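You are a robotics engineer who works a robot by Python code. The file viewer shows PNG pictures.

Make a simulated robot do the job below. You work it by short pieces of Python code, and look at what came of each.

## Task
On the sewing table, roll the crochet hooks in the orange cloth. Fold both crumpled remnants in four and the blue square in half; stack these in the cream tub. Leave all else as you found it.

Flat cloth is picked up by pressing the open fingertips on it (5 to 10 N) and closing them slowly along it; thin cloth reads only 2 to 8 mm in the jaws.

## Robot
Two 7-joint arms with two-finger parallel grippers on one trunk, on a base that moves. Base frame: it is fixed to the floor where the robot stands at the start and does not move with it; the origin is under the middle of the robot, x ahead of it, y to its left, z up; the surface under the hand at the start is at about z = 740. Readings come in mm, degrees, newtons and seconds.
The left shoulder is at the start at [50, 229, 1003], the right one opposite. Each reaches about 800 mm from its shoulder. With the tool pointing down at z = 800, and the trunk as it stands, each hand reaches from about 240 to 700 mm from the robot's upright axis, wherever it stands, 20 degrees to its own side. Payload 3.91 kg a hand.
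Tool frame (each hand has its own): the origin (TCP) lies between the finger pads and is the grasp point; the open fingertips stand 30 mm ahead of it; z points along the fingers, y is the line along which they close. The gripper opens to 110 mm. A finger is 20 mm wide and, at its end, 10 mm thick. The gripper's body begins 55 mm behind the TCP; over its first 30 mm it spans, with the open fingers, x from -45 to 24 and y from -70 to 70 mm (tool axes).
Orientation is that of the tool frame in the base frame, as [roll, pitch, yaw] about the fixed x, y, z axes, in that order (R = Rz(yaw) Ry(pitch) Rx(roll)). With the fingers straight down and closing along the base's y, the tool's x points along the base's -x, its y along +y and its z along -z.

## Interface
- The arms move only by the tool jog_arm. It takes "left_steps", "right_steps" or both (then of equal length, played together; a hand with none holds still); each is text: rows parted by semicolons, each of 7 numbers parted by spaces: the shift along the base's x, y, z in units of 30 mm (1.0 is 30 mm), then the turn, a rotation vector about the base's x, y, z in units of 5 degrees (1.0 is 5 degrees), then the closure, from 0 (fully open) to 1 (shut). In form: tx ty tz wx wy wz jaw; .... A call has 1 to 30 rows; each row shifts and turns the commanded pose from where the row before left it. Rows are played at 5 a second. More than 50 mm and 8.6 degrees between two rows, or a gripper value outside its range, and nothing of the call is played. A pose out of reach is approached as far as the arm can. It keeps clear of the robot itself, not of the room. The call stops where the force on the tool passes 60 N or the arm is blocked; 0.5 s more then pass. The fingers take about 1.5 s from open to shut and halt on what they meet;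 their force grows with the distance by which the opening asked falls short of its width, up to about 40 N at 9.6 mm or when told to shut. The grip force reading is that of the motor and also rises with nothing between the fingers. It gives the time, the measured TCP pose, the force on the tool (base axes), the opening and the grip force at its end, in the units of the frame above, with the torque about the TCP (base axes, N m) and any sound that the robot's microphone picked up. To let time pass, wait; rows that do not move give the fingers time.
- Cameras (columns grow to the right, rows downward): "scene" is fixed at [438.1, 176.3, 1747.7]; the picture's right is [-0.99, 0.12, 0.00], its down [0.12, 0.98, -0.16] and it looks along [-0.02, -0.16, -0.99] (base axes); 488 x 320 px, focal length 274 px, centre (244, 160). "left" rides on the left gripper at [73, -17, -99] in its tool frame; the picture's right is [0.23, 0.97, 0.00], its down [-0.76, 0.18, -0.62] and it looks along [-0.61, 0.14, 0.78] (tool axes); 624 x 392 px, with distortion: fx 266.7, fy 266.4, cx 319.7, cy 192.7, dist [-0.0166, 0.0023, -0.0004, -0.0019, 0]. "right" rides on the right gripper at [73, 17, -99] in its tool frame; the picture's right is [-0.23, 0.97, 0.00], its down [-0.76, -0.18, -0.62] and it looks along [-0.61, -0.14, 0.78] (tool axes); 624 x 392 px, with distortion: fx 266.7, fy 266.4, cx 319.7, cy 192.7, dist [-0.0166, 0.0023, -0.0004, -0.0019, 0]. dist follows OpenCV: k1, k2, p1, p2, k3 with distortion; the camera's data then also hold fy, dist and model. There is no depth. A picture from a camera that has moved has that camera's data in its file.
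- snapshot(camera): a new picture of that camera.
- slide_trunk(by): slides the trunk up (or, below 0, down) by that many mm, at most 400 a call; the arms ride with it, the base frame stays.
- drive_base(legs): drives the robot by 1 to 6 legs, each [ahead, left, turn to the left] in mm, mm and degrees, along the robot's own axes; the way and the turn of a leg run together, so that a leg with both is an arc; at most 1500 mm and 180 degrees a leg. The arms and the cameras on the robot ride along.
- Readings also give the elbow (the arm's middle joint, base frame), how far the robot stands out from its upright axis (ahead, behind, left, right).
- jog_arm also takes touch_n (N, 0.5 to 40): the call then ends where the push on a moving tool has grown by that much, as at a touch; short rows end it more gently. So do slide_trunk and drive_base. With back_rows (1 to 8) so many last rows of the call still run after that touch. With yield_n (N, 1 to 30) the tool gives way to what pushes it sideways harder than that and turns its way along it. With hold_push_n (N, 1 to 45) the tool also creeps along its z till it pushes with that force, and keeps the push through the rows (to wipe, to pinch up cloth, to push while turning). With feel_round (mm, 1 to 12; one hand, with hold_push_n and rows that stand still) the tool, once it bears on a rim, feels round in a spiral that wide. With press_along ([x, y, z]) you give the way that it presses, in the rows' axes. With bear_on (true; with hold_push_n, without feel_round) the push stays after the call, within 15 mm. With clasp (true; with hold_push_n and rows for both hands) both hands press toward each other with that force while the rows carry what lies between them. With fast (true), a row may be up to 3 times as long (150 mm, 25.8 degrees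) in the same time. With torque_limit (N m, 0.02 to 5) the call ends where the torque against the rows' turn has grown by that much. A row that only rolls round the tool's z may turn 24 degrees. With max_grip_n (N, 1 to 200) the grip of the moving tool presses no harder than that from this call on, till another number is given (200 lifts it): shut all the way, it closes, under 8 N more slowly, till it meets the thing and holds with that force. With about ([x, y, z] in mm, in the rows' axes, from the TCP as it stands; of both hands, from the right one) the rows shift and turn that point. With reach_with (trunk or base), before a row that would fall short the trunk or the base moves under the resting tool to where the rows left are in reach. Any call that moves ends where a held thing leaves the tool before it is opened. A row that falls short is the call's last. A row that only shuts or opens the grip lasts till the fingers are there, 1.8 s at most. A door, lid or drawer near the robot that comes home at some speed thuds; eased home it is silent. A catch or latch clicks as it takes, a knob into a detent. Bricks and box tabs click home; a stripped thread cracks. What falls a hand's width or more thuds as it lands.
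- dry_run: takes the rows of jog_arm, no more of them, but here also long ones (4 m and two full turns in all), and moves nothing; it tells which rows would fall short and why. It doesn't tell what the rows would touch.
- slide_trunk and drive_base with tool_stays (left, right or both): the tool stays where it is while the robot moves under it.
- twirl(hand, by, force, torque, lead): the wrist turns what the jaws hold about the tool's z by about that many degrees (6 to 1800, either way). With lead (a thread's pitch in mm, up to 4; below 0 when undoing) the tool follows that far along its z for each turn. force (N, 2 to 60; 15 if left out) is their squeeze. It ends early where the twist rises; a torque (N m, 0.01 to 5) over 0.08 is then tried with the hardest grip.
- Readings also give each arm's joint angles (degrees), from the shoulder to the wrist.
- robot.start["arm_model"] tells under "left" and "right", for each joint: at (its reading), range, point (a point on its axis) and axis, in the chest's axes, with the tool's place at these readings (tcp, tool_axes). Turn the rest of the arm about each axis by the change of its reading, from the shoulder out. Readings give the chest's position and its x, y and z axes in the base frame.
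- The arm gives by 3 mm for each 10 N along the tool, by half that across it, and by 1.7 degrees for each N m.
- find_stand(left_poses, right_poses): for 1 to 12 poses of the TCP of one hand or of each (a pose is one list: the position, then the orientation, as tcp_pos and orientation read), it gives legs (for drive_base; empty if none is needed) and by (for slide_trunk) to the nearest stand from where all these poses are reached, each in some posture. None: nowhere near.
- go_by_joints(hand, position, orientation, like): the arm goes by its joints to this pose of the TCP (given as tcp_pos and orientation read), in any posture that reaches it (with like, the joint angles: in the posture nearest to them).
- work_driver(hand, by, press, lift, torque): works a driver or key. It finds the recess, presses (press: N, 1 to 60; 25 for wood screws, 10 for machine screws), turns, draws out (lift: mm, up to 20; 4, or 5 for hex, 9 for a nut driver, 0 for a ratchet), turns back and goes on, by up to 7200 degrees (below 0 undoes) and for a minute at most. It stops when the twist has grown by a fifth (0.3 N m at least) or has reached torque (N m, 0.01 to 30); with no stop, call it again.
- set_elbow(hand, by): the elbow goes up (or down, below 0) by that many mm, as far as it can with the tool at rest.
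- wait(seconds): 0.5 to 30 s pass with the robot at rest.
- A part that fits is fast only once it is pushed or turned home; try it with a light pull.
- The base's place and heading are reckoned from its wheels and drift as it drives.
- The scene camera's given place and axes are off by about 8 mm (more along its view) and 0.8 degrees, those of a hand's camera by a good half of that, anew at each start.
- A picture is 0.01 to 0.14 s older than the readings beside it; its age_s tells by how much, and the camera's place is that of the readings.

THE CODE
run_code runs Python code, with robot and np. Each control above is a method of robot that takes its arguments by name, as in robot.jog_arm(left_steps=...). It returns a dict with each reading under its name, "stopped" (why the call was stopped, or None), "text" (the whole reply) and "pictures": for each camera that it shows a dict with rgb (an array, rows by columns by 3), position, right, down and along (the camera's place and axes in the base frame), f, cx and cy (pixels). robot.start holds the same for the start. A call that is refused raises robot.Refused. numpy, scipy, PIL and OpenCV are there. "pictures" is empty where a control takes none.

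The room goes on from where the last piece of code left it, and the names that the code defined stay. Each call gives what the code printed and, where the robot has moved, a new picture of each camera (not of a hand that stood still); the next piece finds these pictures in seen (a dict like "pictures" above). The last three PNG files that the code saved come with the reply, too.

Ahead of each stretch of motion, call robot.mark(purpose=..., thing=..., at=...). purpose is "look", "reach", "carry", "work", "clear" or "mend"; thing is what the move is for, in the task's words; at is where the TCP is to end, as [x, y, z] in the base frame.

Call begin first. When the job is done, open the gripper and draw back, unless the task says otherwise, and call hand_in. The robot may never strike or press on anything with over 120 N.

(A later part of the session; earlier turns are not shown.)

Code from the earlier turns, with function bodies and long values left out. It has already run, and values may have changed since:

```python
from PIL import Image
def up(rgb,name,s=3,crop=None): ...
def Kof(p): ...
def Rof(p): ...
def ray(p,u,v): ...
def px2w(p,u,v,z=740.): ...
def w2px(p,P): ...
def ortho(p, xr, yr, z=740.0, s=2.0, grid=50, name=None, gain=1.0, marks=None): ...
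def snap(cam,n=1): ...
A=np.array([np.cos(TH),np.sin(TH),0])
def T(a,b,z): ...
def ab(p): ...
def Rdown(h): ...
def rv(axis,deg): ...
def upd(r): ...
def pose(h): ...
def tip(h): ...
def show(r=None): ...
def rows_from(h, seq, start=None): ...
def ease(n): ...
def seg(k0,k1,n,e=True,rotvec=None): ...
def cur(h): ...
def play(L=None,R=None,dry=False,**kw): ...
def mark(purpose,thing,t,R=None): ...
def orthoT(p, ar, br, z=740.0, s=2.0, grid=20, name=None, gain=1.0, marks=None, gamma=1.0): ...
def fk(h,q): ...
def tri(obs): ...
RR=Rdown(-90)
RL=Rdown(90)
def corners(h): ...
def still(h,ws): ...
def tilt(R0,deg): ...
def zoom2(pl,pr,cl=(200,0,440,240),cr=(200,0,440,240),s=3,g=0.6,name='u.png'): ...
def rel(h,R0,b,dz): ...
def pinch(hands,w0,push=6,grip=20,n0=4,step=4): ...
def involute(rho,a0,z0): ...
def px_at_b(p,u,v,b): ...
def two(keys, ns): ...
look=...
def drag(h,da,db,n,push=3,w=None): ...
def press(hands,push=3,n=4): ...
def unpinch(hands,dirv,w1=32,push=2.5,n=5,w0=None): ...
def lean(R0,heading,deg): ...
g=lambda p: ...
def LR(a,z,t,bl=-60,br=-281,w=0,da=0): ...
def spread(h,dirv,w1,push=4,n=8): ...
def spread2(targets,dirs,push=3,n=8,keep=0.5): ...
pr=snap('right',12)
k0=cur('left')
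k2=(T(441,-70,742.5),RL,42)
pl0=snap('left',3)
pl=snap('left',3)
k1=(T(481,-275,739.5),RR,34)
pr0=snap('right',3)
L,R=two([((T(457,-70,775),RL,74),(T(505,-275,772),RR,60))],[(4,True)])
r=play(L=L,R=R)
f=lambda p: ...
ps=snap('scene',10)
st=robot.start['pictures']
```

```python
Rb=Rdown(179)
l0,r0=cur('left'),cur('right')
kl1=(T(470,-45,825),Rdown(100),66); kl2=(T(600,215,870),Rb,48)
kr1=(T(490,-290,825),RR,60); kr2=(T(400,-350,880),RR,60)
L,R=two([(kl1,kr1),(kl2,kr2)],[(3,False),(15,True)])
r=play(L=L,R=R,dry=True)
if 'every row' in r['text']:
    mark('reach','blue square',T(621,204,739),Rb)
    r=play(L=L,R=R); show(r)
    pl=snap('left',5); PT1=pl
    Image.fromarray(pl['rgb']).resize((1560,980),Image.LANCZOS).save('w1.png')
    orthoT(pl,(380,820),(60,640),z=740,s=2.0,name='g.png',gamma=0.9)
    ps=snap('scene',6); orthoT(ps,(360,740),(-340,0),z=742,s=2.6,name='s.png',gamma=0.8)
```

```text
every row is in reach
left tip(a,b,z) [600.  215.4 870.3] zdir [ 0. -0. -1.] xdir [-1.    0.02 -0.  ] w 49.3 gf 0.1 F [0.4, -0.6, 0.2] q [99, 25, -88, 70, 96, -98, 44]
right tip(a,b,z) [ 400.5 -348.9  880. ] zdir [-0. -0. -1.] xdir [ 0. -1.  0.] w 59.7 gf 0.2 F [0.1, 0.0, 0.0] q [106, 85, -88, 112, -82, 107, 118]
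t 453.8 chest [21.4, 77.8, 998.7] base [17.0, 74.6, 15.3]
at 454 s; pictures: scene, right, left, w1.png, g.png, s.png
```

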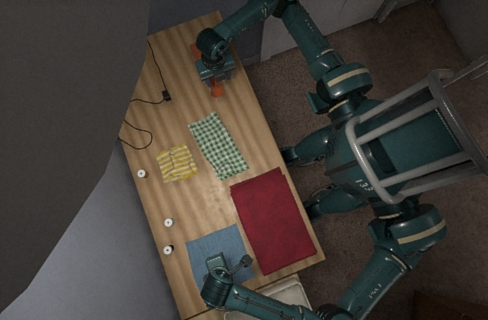

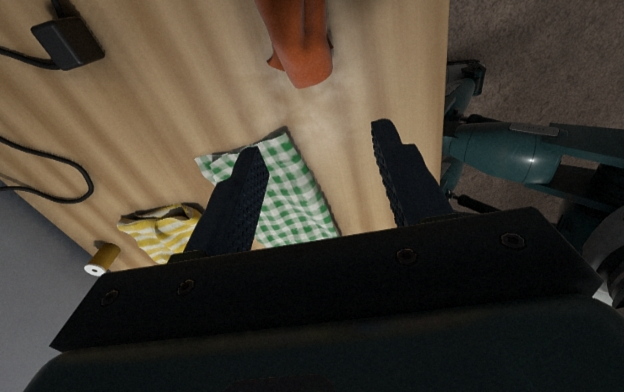

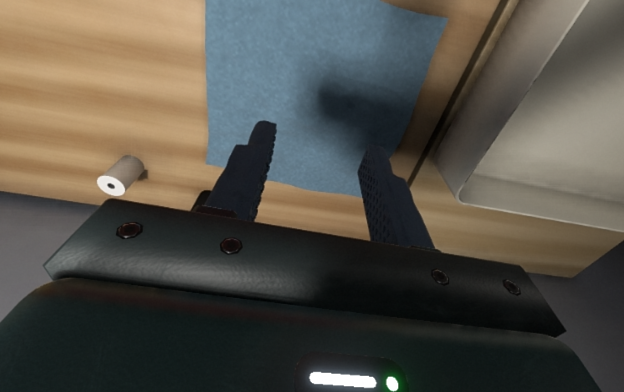

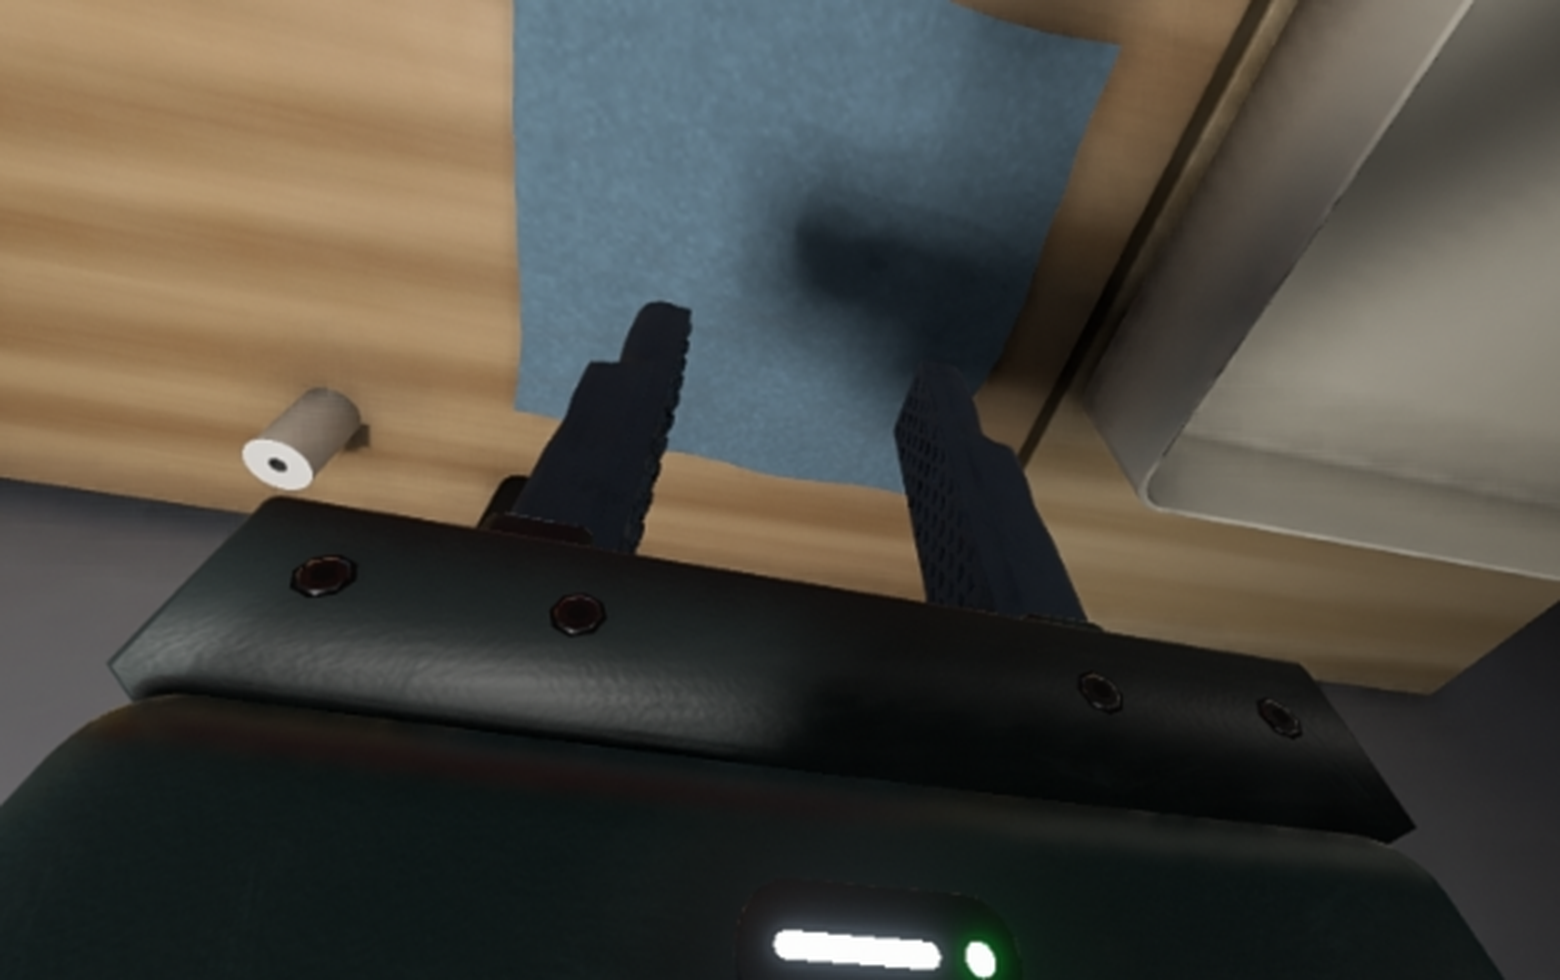

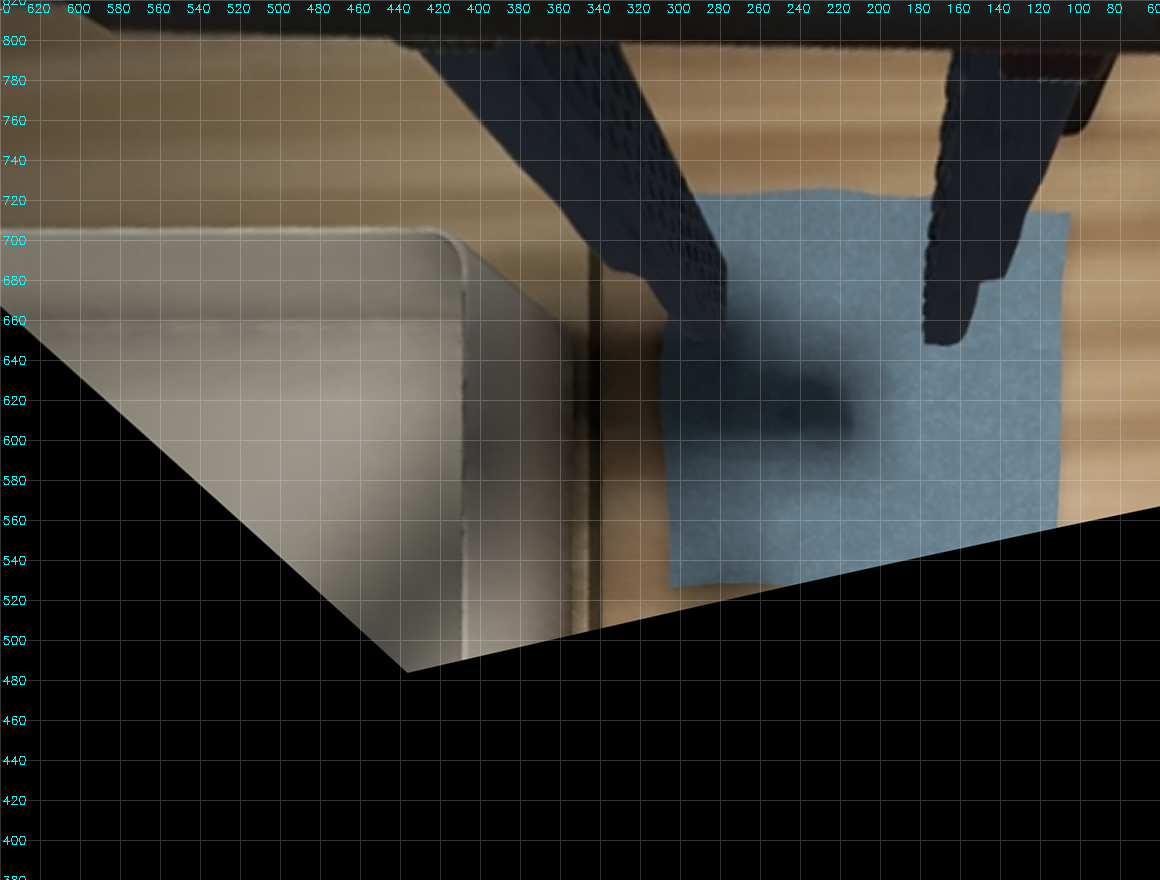

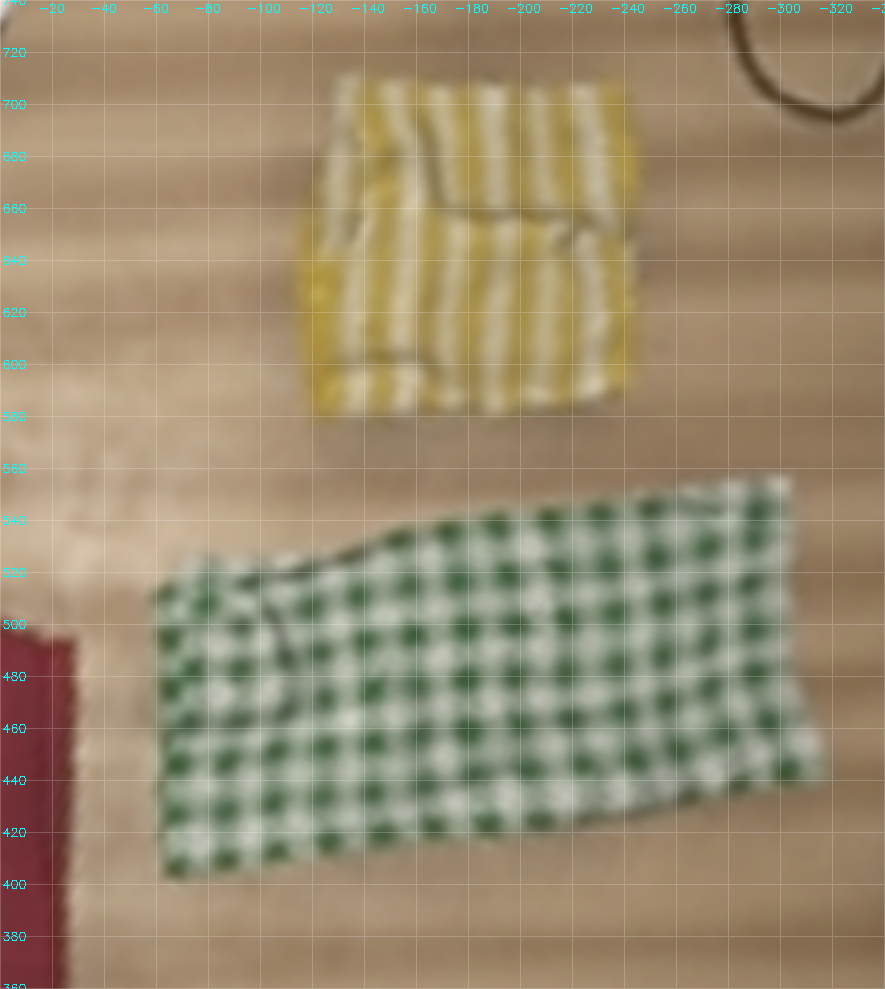

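```python
Rb=Rdown(178)
k1=(T(623,206.5,775),Rb,50); k2=(T(623,206.5,741.5),Rb,50)
Ll=seg(cur('left'),k1,5,e=False)+seg(k1,k2,4)
r=play(L=Ll,dry=True)
if 'every row' in r['text']:
    mark('reach','blue square',k2[0],Rb)
    r=play(L=Ll)
    r=pinch(['left'],50,push=8,grip=25)
    pl=snap('left',3); ps=snap('scene',5)
    Image.fromarray(g(pl) if callable(g) else pl['rgb']).resize((1248,784),Image.LANCZOS).save('w1.png')
    orthoT(ps,(480,760),(60,340),z=742,s=3,name='s.png',gamma=0.8)
```

```text
every row is in reach
pressed {'left': 9.0} {'left': array([623.1, 206.3, 738.1])}
left tip(a,b,z) [624.1 205.6 738.2] zdir [ 0. -0. -1.] xdir [-1.    0.03 -0.  ] w 2.0 gf 37.4 F [0.6, -0.9, 8.0] q [87, 20, -92, 62, 89, -86, 40]
right tip(a,b,z) [ 400.  -349.1  880.3] zdir [-0. -0. -1.] xdir [ 0. -1.  0.] w 59.7 gf 0.1 F [0.1, 0.1, -0.2] q [106, 85, -88, 112, -82, 107, 118]
t 475.8 chest [20.8, 77.6, 997.8] base [17.0, 74.5, 15.3]
at 476 s; pictures: scene, left, w1.png, s.png
```

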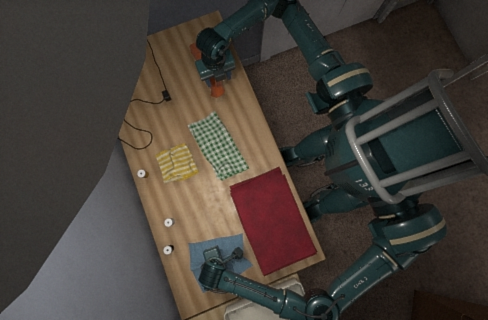

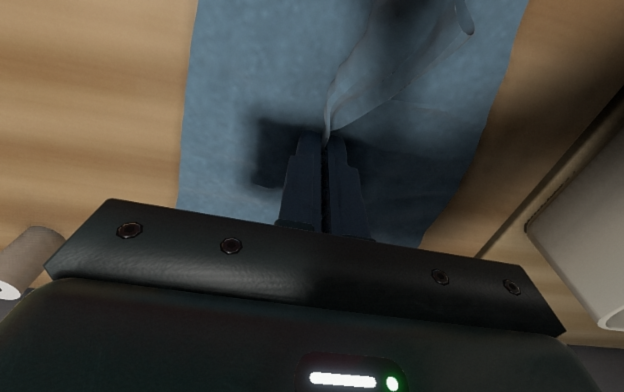

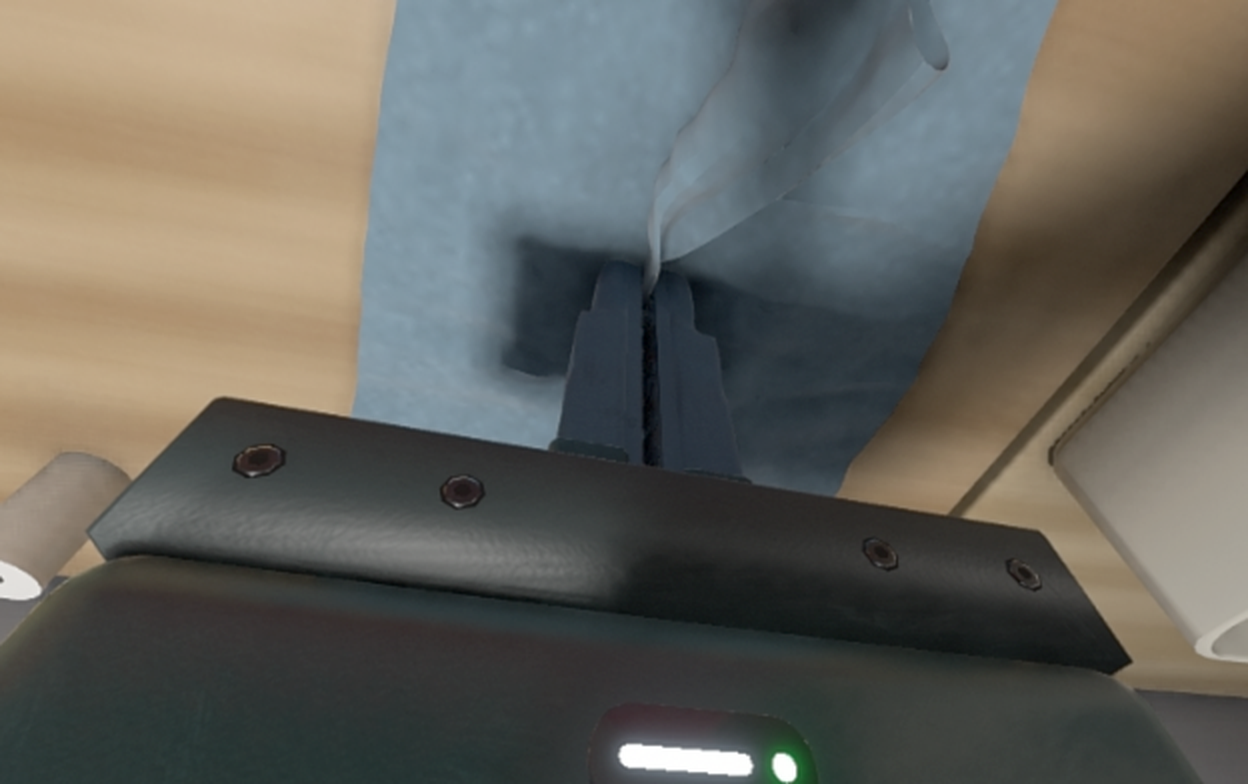

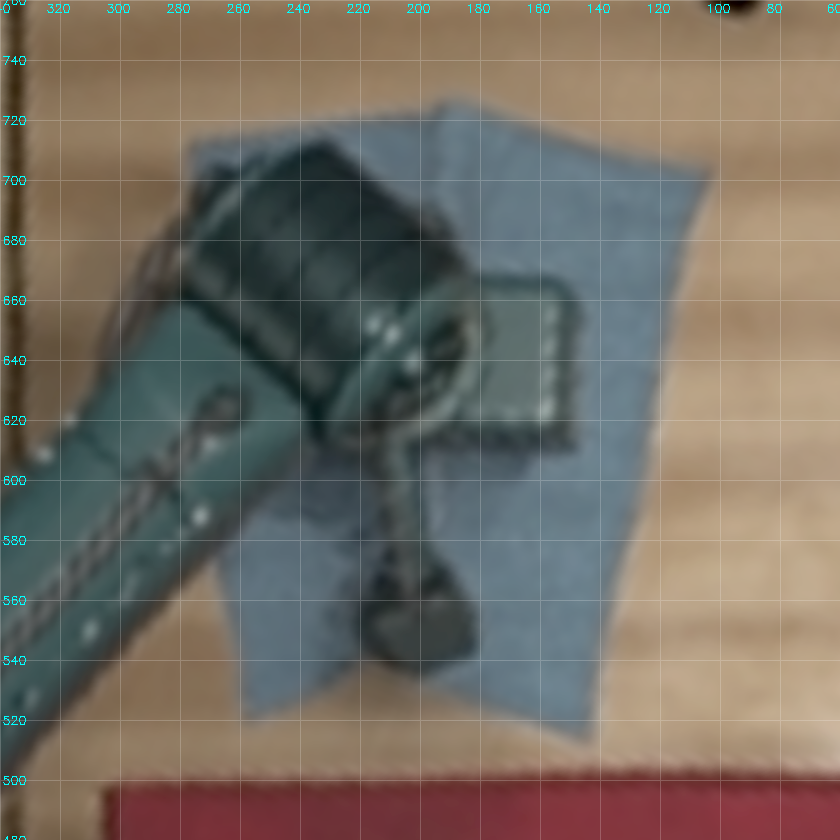

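```python
k1=(T(615,215,885),Rb,0)
mark('carry','blue square',T(530,480,750),RL)
r=play(L=seg(cur('left'),k1,8)); show(r)
robot.wait(seconds=0.5)
pl=snap('left',2); ps=snap('scene',3)
Image.fromarray((255*(pl['rgb']/255.)**0.7).astype(np.uint8)).resize((1248,784),Image.LANCZOS).save('w1.png')
orthoT(ps,(480,760),(60,340),z=830,s=3,name='s.png',gamma=0.8)
```

```text
left tip(a,b,z) [613.6 215.4 879.8] zdir [-0.    0.01 -1.  ] xdir [-1.    0.03  0.  ] w 2.0 gf 24.4 F [0.4, -0.3, 0.0] q [99, 22, -87, 63, 95, -100, 40]
right tip(a,b,z) [ 400.6 -349.   880.2] zdir [-0. -0. -1.] xdir [ 0. -1.  0.] w 59.7 gf 0.0 F [0.1, 0.1, -0.4] q [106, 85, -88, 112, -82, 107, 118]
t 478.1 chest [21.4, 77.9, 997.3] base [17.0, 74.6, 15.3]
at 479 s; pictures: scene, left, w1.png, s.png
```

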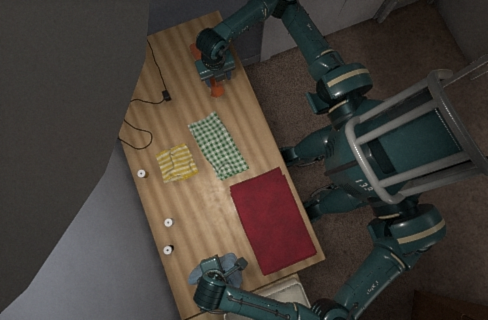

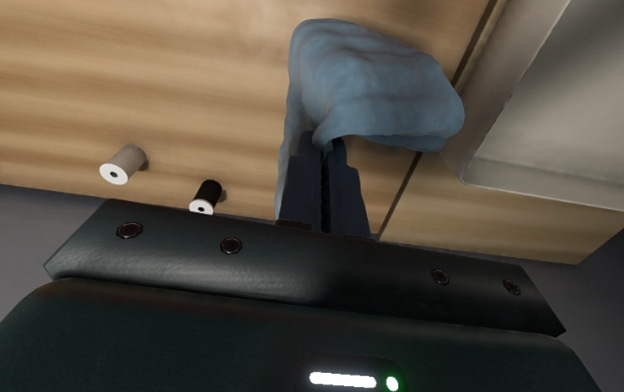

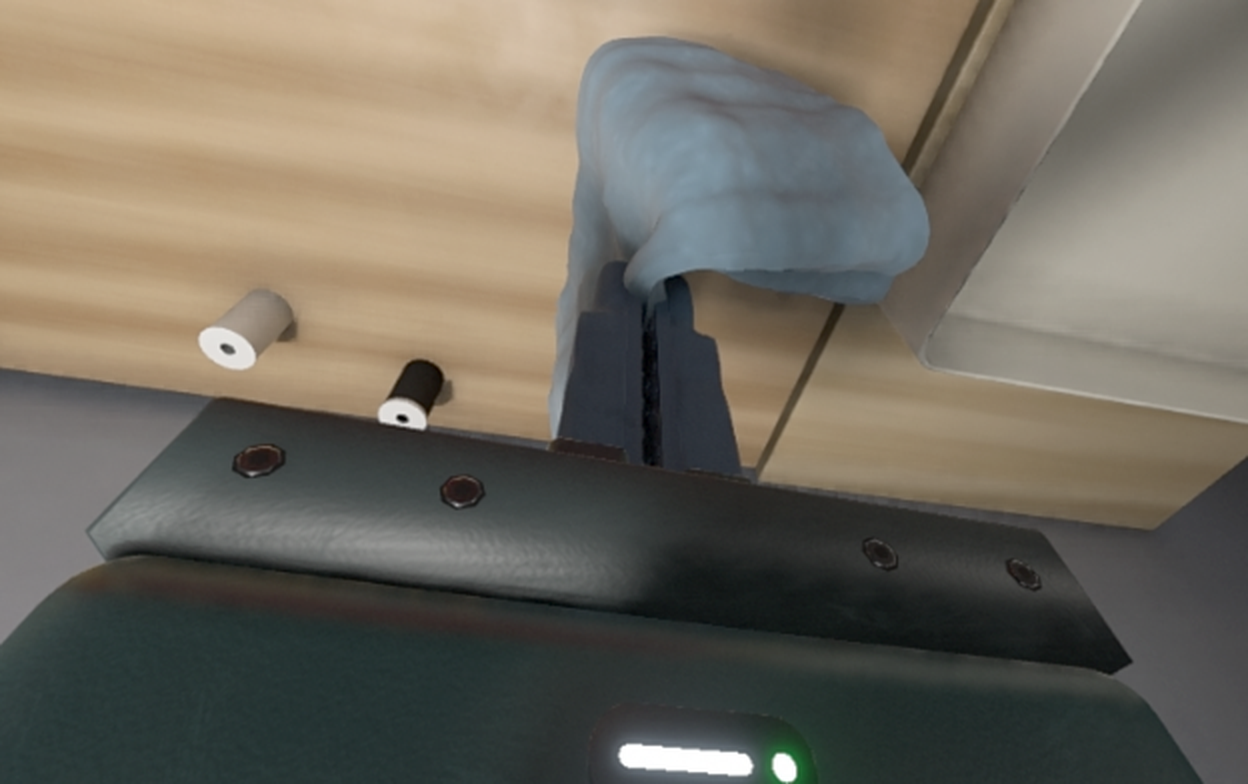

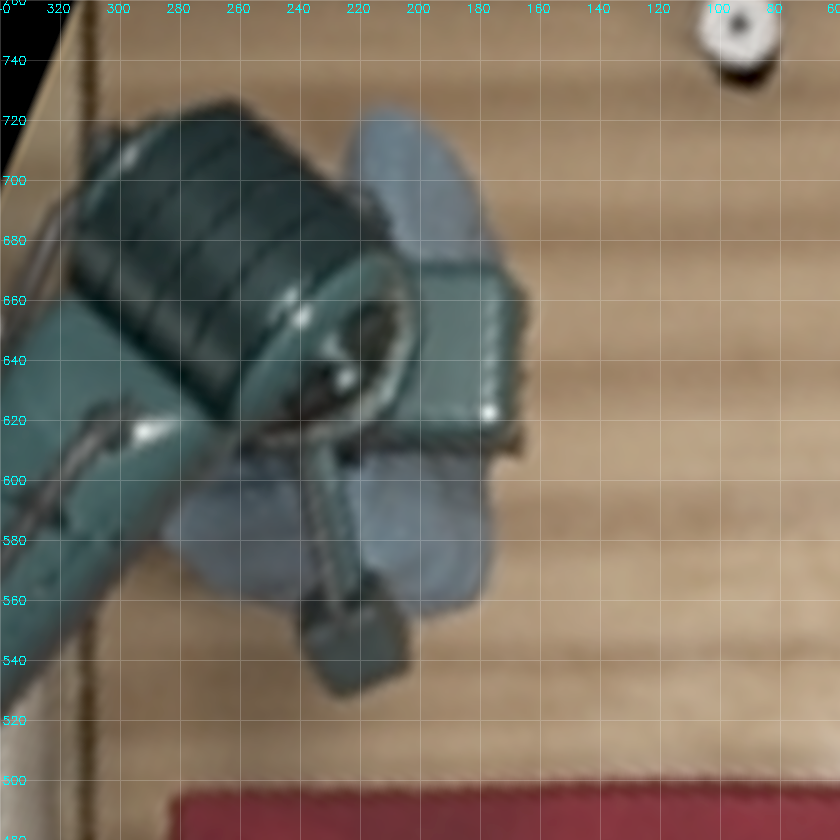

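```python
k1=(T(595,260,948),Rb,0); k2=(T(535,435,945),Rb,0)
Ll=seg(cur('left'),k1,5,e=False)+seg(k1,k2,9)
r=play(L=Ll,dry=True)
if 'every row' in r['text']:
    mark('carry','blue square',T(535,520,750),Rb)
    r=play(L=Ll); show(r)
    robot.wait(seconds=0.5)
    pl=snap('left',3); PT2=pl; ps=snap('scene',3)
    Image.fromarray((255*(pl['rgb']/255.)**0.8).astype(np.uint8)).resize((1248,784),Image.LANCZOS).save('w1.png')
    orthoT(pl,(380,820),(280,860),z=742,s=2.0,name='g.png',gamma=0.9)
    Image.fromarray(ps['rgb'][230:320,190:350]).resize((1280,720),Image.LANCZOS).save('w2.png')
```

```text
every row is in reach
left tip(a,b,z) [534.6 435.5 945.2] zdir [-0. -0. -1.] xdir [-1.    0.03  0.  ] w 2.0 gf 24.2 F [0.6, -0.2, 0.0] q [110, 55, -89, 80, 98, -109, 24]
right tip(a,b,z) [ 400.4 -348.8  880.2] zdir [-0. -0. -1.] xdir [ 0. -1.  0.] w 59.7 gf 0.0 F [-0.3, 0.3, -0.2] q [106, 85, -88, 112, -82, 107, 118]
t 482.1 chest [21.3, 78.1, 998.2] base [17.0, 74.6, 15.3]
at 483 s; pictures: scene, left, w1.png, g.png, w2.png
```

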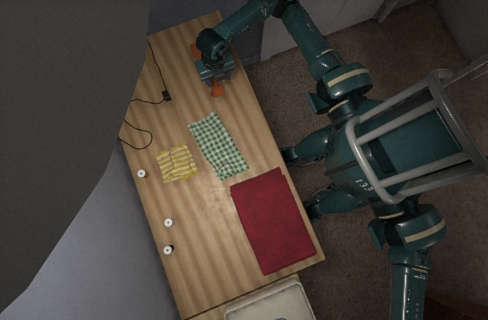

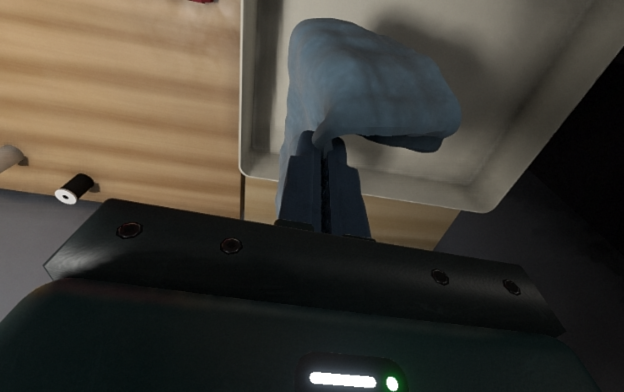

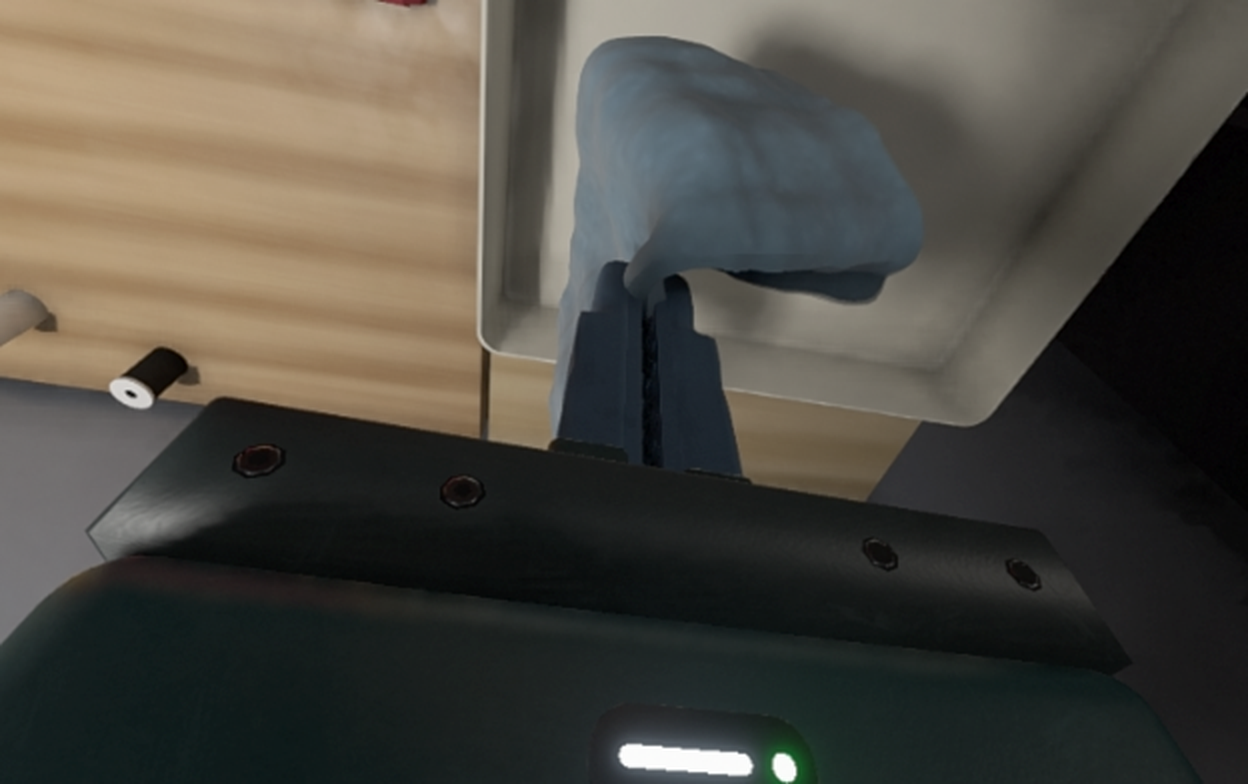

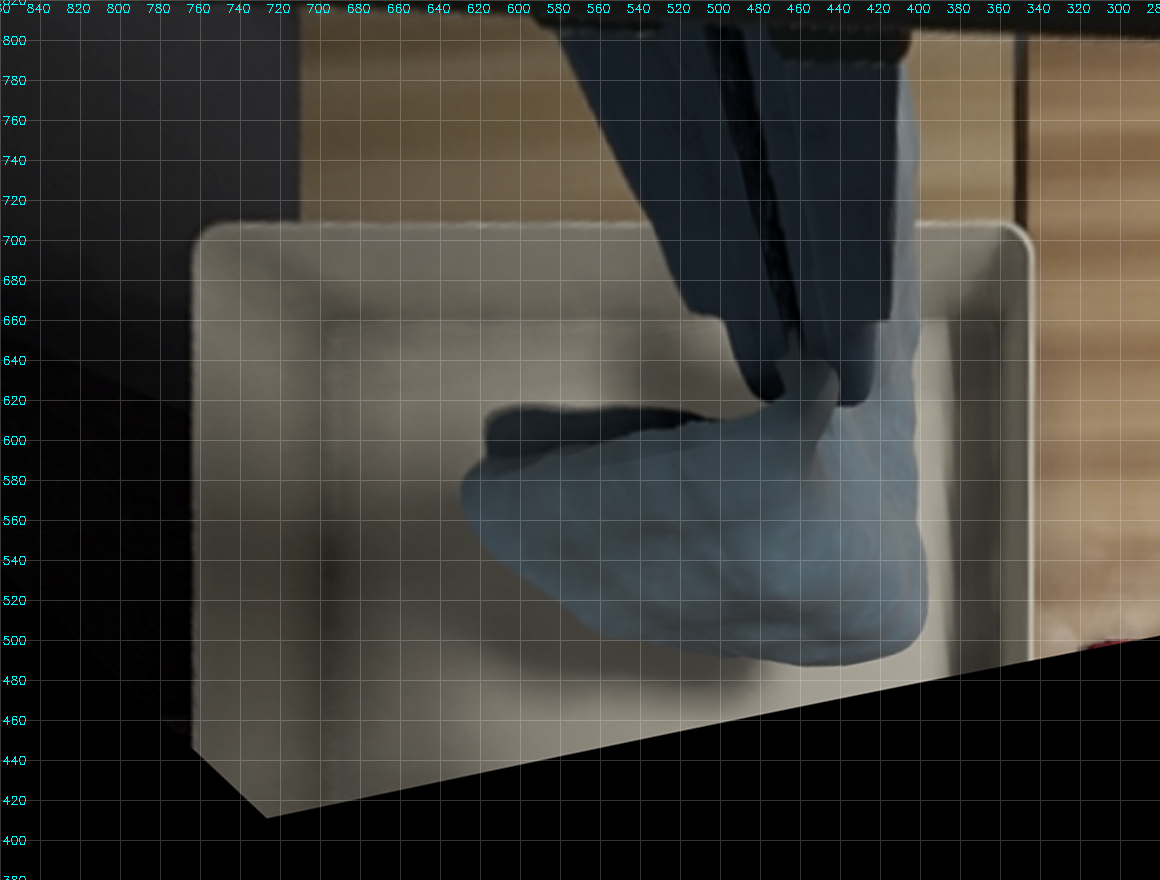

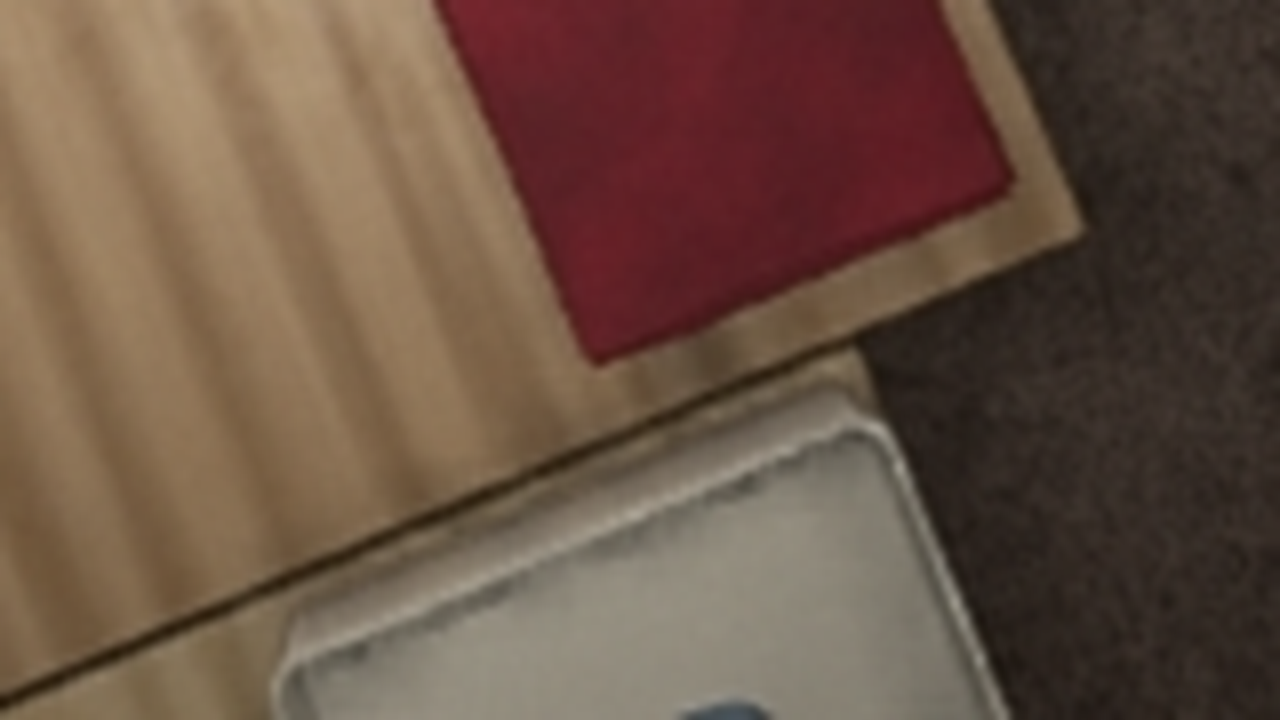

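```python
k1=(T(535,420,850),Rb,0); k2=(T(535,432,818),Rb,0); k3=(T(537,500,806),lean(Rb,-90,10),0)
Ll=seg(cur('left'),k1,5,e=False)+seg(k1,k2,3,e=False)+seg(k2,k3,7,e=False)
r=play(L=Ll,dry=True)
if 'every row' in r['text']:
    mark('carry','blue square',k3[0],k3[1])
    r=play(L=Ll); show(r)
    pl=snap('left',3); ps=snap('scene',3)
    Image.fromarray((255*(pl['rgb']/255.)**0.7).astype(np.uint8)).resize((1248,784),Image.LANCZOS).save('w1.png')
    orthoT(pl,(400,700),(340,700),z=742,s=3.0,name='g.png',gamma=0.8)
    Image.fromarray(ps['rgb'][260:320,210:330]).resize((1200,600),Image.LANCZOS).save('w2.png')
```

```text
every row is in reach
left tip(a,b,z) [537.8 500.1 806.1] zdir [ 0.01 -0.18 -0.98] xdir [-1.    0.03 -0.01] w 2.0 gf 24.4 F [1.0, -0.4, 0.7] q [93, 65, -90, 75, 100, -91, 8]
right tip(a,b,z) [ 400.5 -349.   880.1] zdir [-0. -0. -1.] xdir [ 0. -1.  0.] w 59.7 gf 0.1 F [-0.3, 0.1, -0.2] q [106, 85, -88, 112, -82, 107, 118]
t 486.9 chest [21.4, 77.9, 998.3] base [17.0, 74.5, 15.3]
at 487 s; pictures: scene, left, w1.png, g.png, w2.png
```

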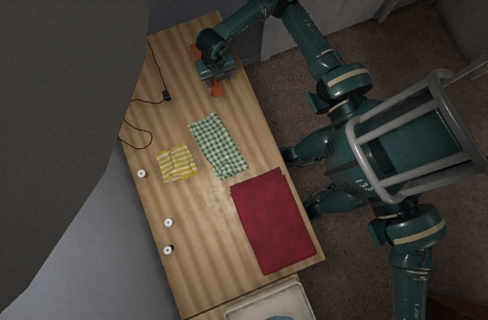

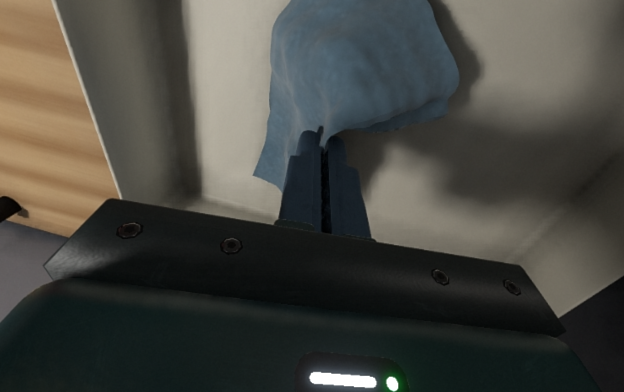

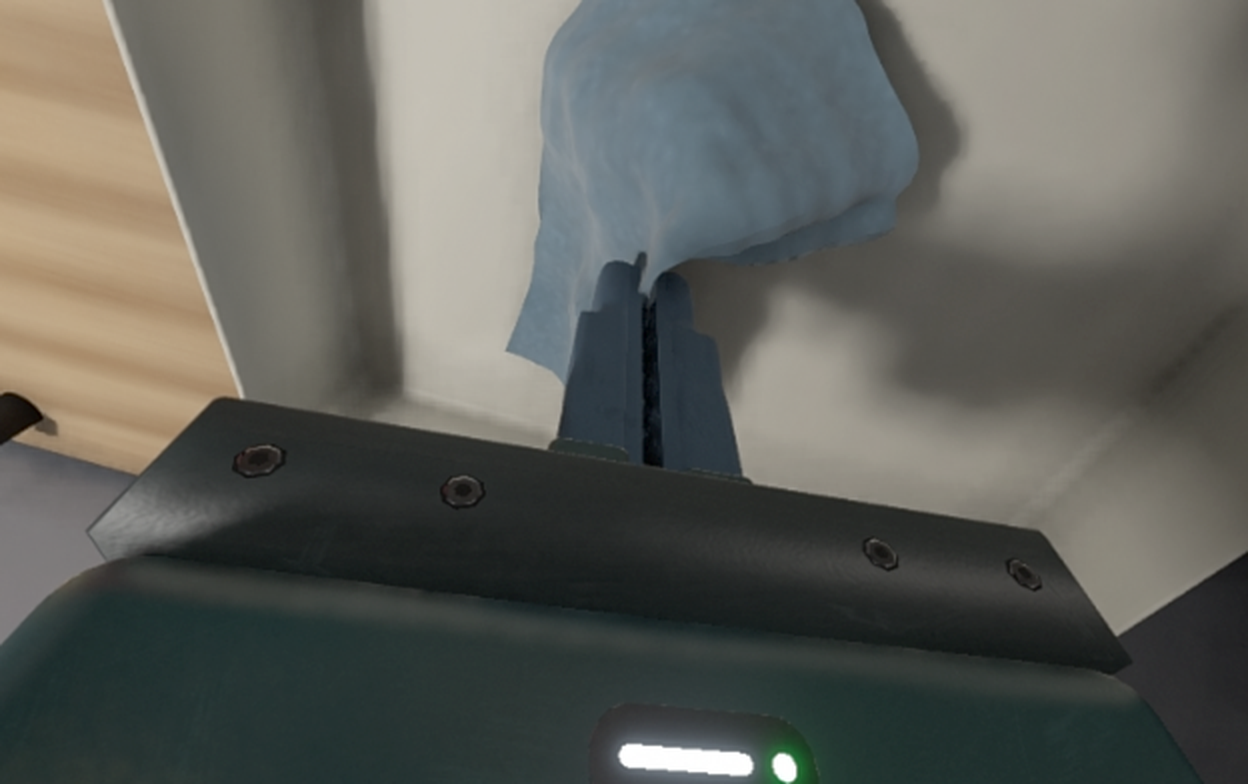

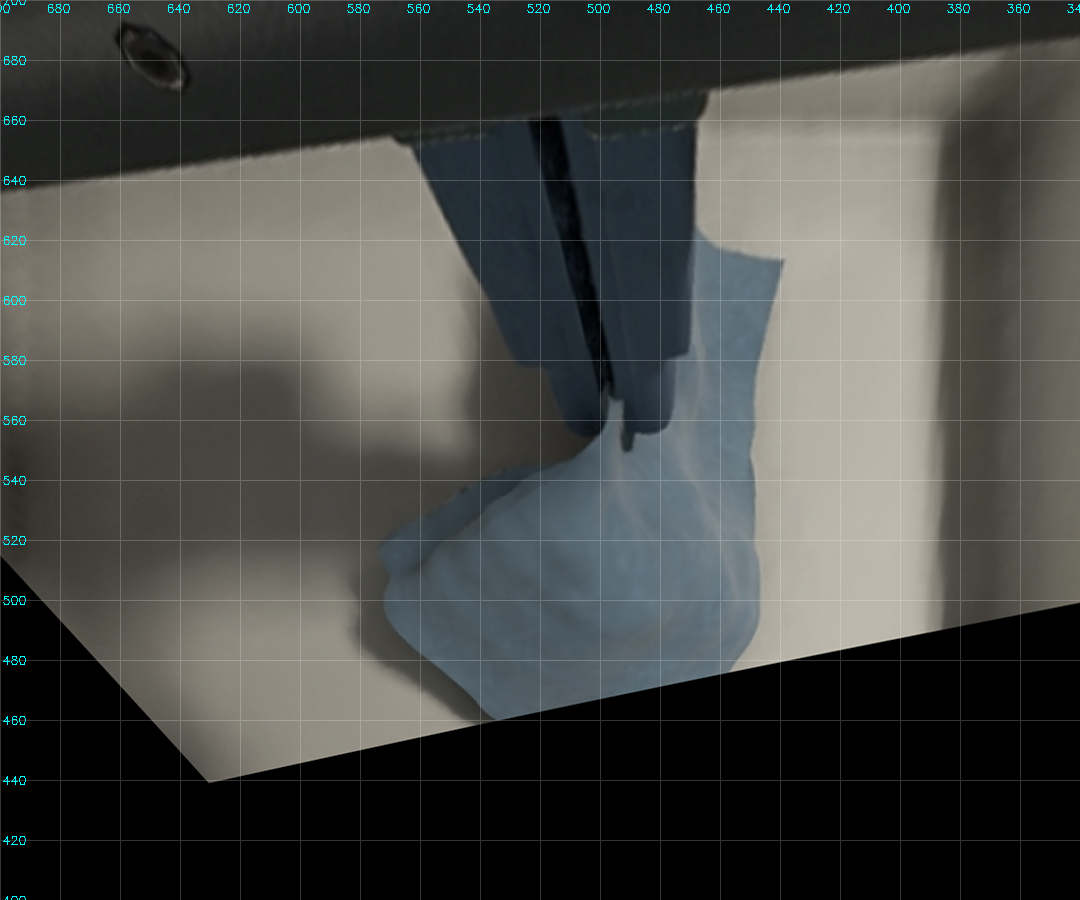

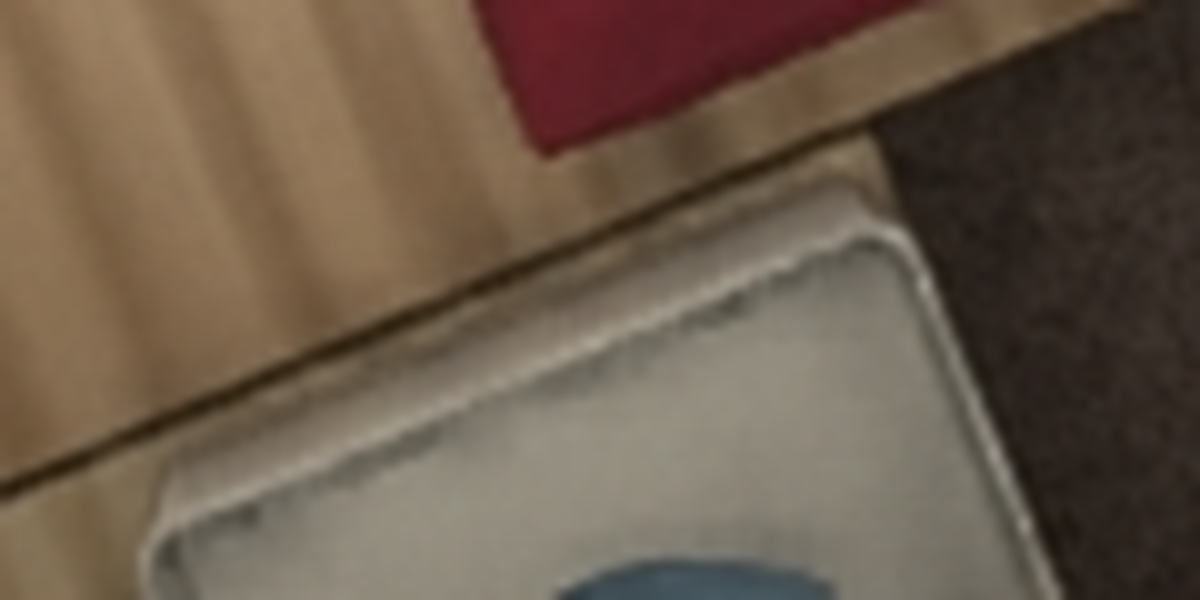

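```python
k3=(T(541,575,768),lean(Rb,-90,16),0)
Ll=seg(cur('left'),k3,9)
r=play(L=Ll,dry=True)
if 'every row' in r['text']:
    mark('carry','blue square',k3[0],k3[1])
    r=play(L=Ll,touch_n=6); show(r)
    pl=snap('left',3); ps=snap('scene',3)
    Image.fromarray((255*(pl['rgb']/255.)**0.7).astype(np.uint8)).resize((1248,784),Image.LANCZOS).save('w1.png')
    orthoT(pl,(400,700),(400,720),z=742,s=3.0,name='g.png',gamma=0.8)
```

```text
every row is in reach
left tip(a,b,z) [541.4 574.7 767.6] zdir [-0.01 -0.28 -0.96] xdir [-1.    0.04 -0.  ] w 2.0 gf 23.9 F [1.2, 0.1, 0.7] q [88, 62, -92, 53, 107, -90, -12]
right tip(a,b,z) [ 400.6 -349.   880.1] zdir [-0. -0. -1.] xdir [ 0. -1.  0.] w 59.7 gf 0.0 F [-0.2, 0.1, -0.2] q [107, 85, -89, 112, -82, 107, 118]
t 491.0 chest [21.4, 78.0, 998.2] base [17.0, 74.6, 15.3]
at 491 s; pictures: scene, left, w1.png, g.png
```

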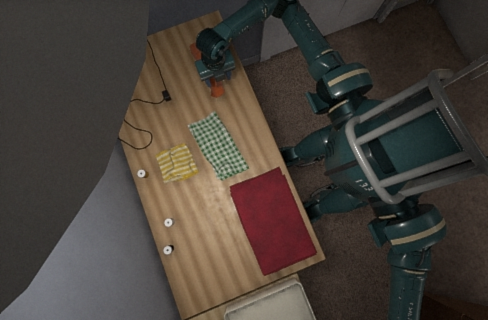

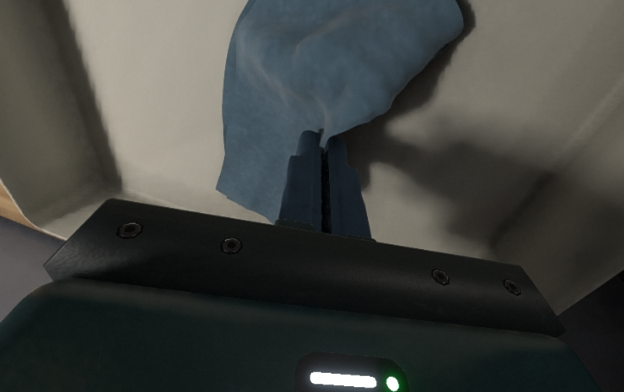

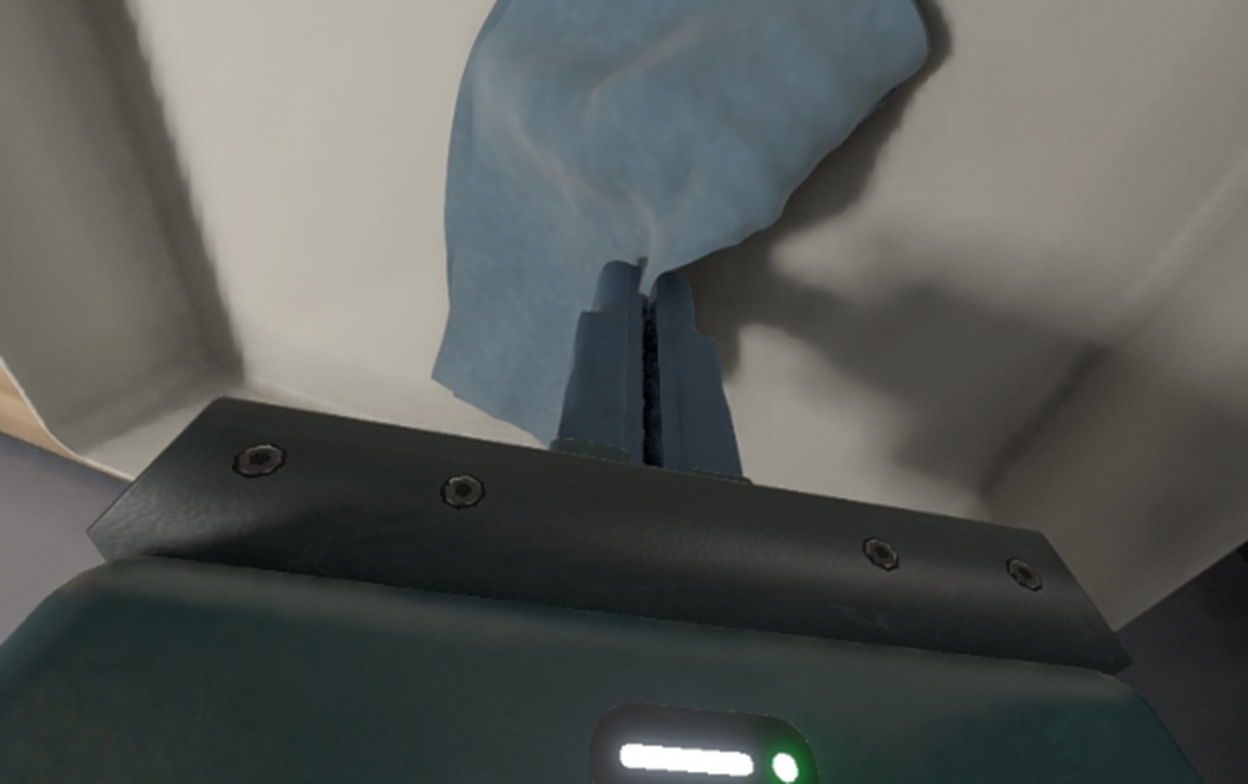

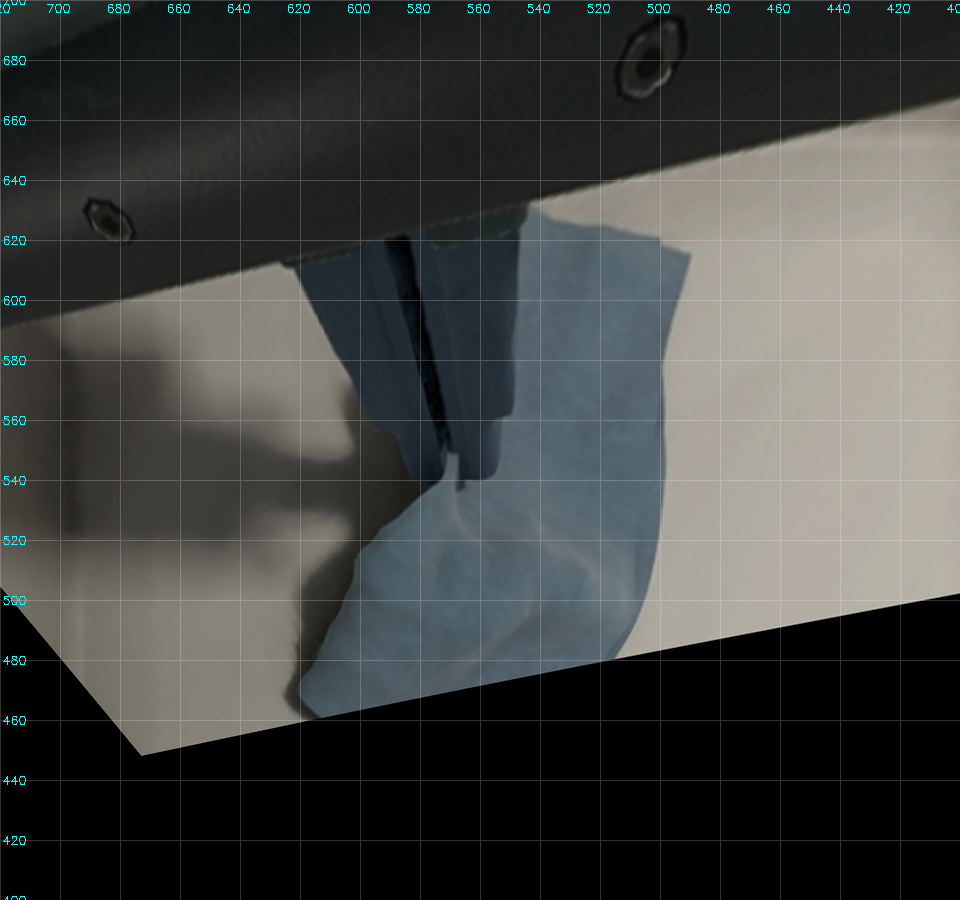

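```python
k3=(T(543,620,752),lean(Rdown(163),-105,8),0)
Ll=seg(cur('left'),k3,8)
r=play(L=Ll,dry=True)
if 'every row' in r['text']:
    mark('carry','blue square',k3[0],k3[1])
    r=play(L=Ll,touch_n=6); show(r)
    pl=snap('left',3); ps=snap('scene',3)
    Image.fromarray((255*(pl['rgb']/255.)**0.7).astype(np.uint8)).resize((1248,784),Image.LANCZOS).save('w1.png')
    orthoT(pl,(400,700),(400,720),z=742,s=3.0,name='g.png',gamma=0.8)
```

```text
every row is in reach
left tip(a,b,z) [542.2 620.6 752.1] zdir [-0.03 -0.14 -0.99] xdir [-0.96  0.29 -0.01] w 2.0 gf 24.4 F [0.9, -0.1, 0.5] q [88, 59, -92, 45, 100, -90, -32]
right tip(a,b,z) [ 400.5 -349.   880.1] zdir [-0. -0. -1.] xdir [ 0. -1.  0.] w 59.7 gf 0.0 F [-0.3, 0.0, -0.2] q [107, 85, -89, 112, -82, 107, 118]
t 493.8 chest [21.3, 78.0, 998.2] base [17.0, 74.5, 15.3]
at 494 s; pictures: scene, left, w1.png, g.png
```

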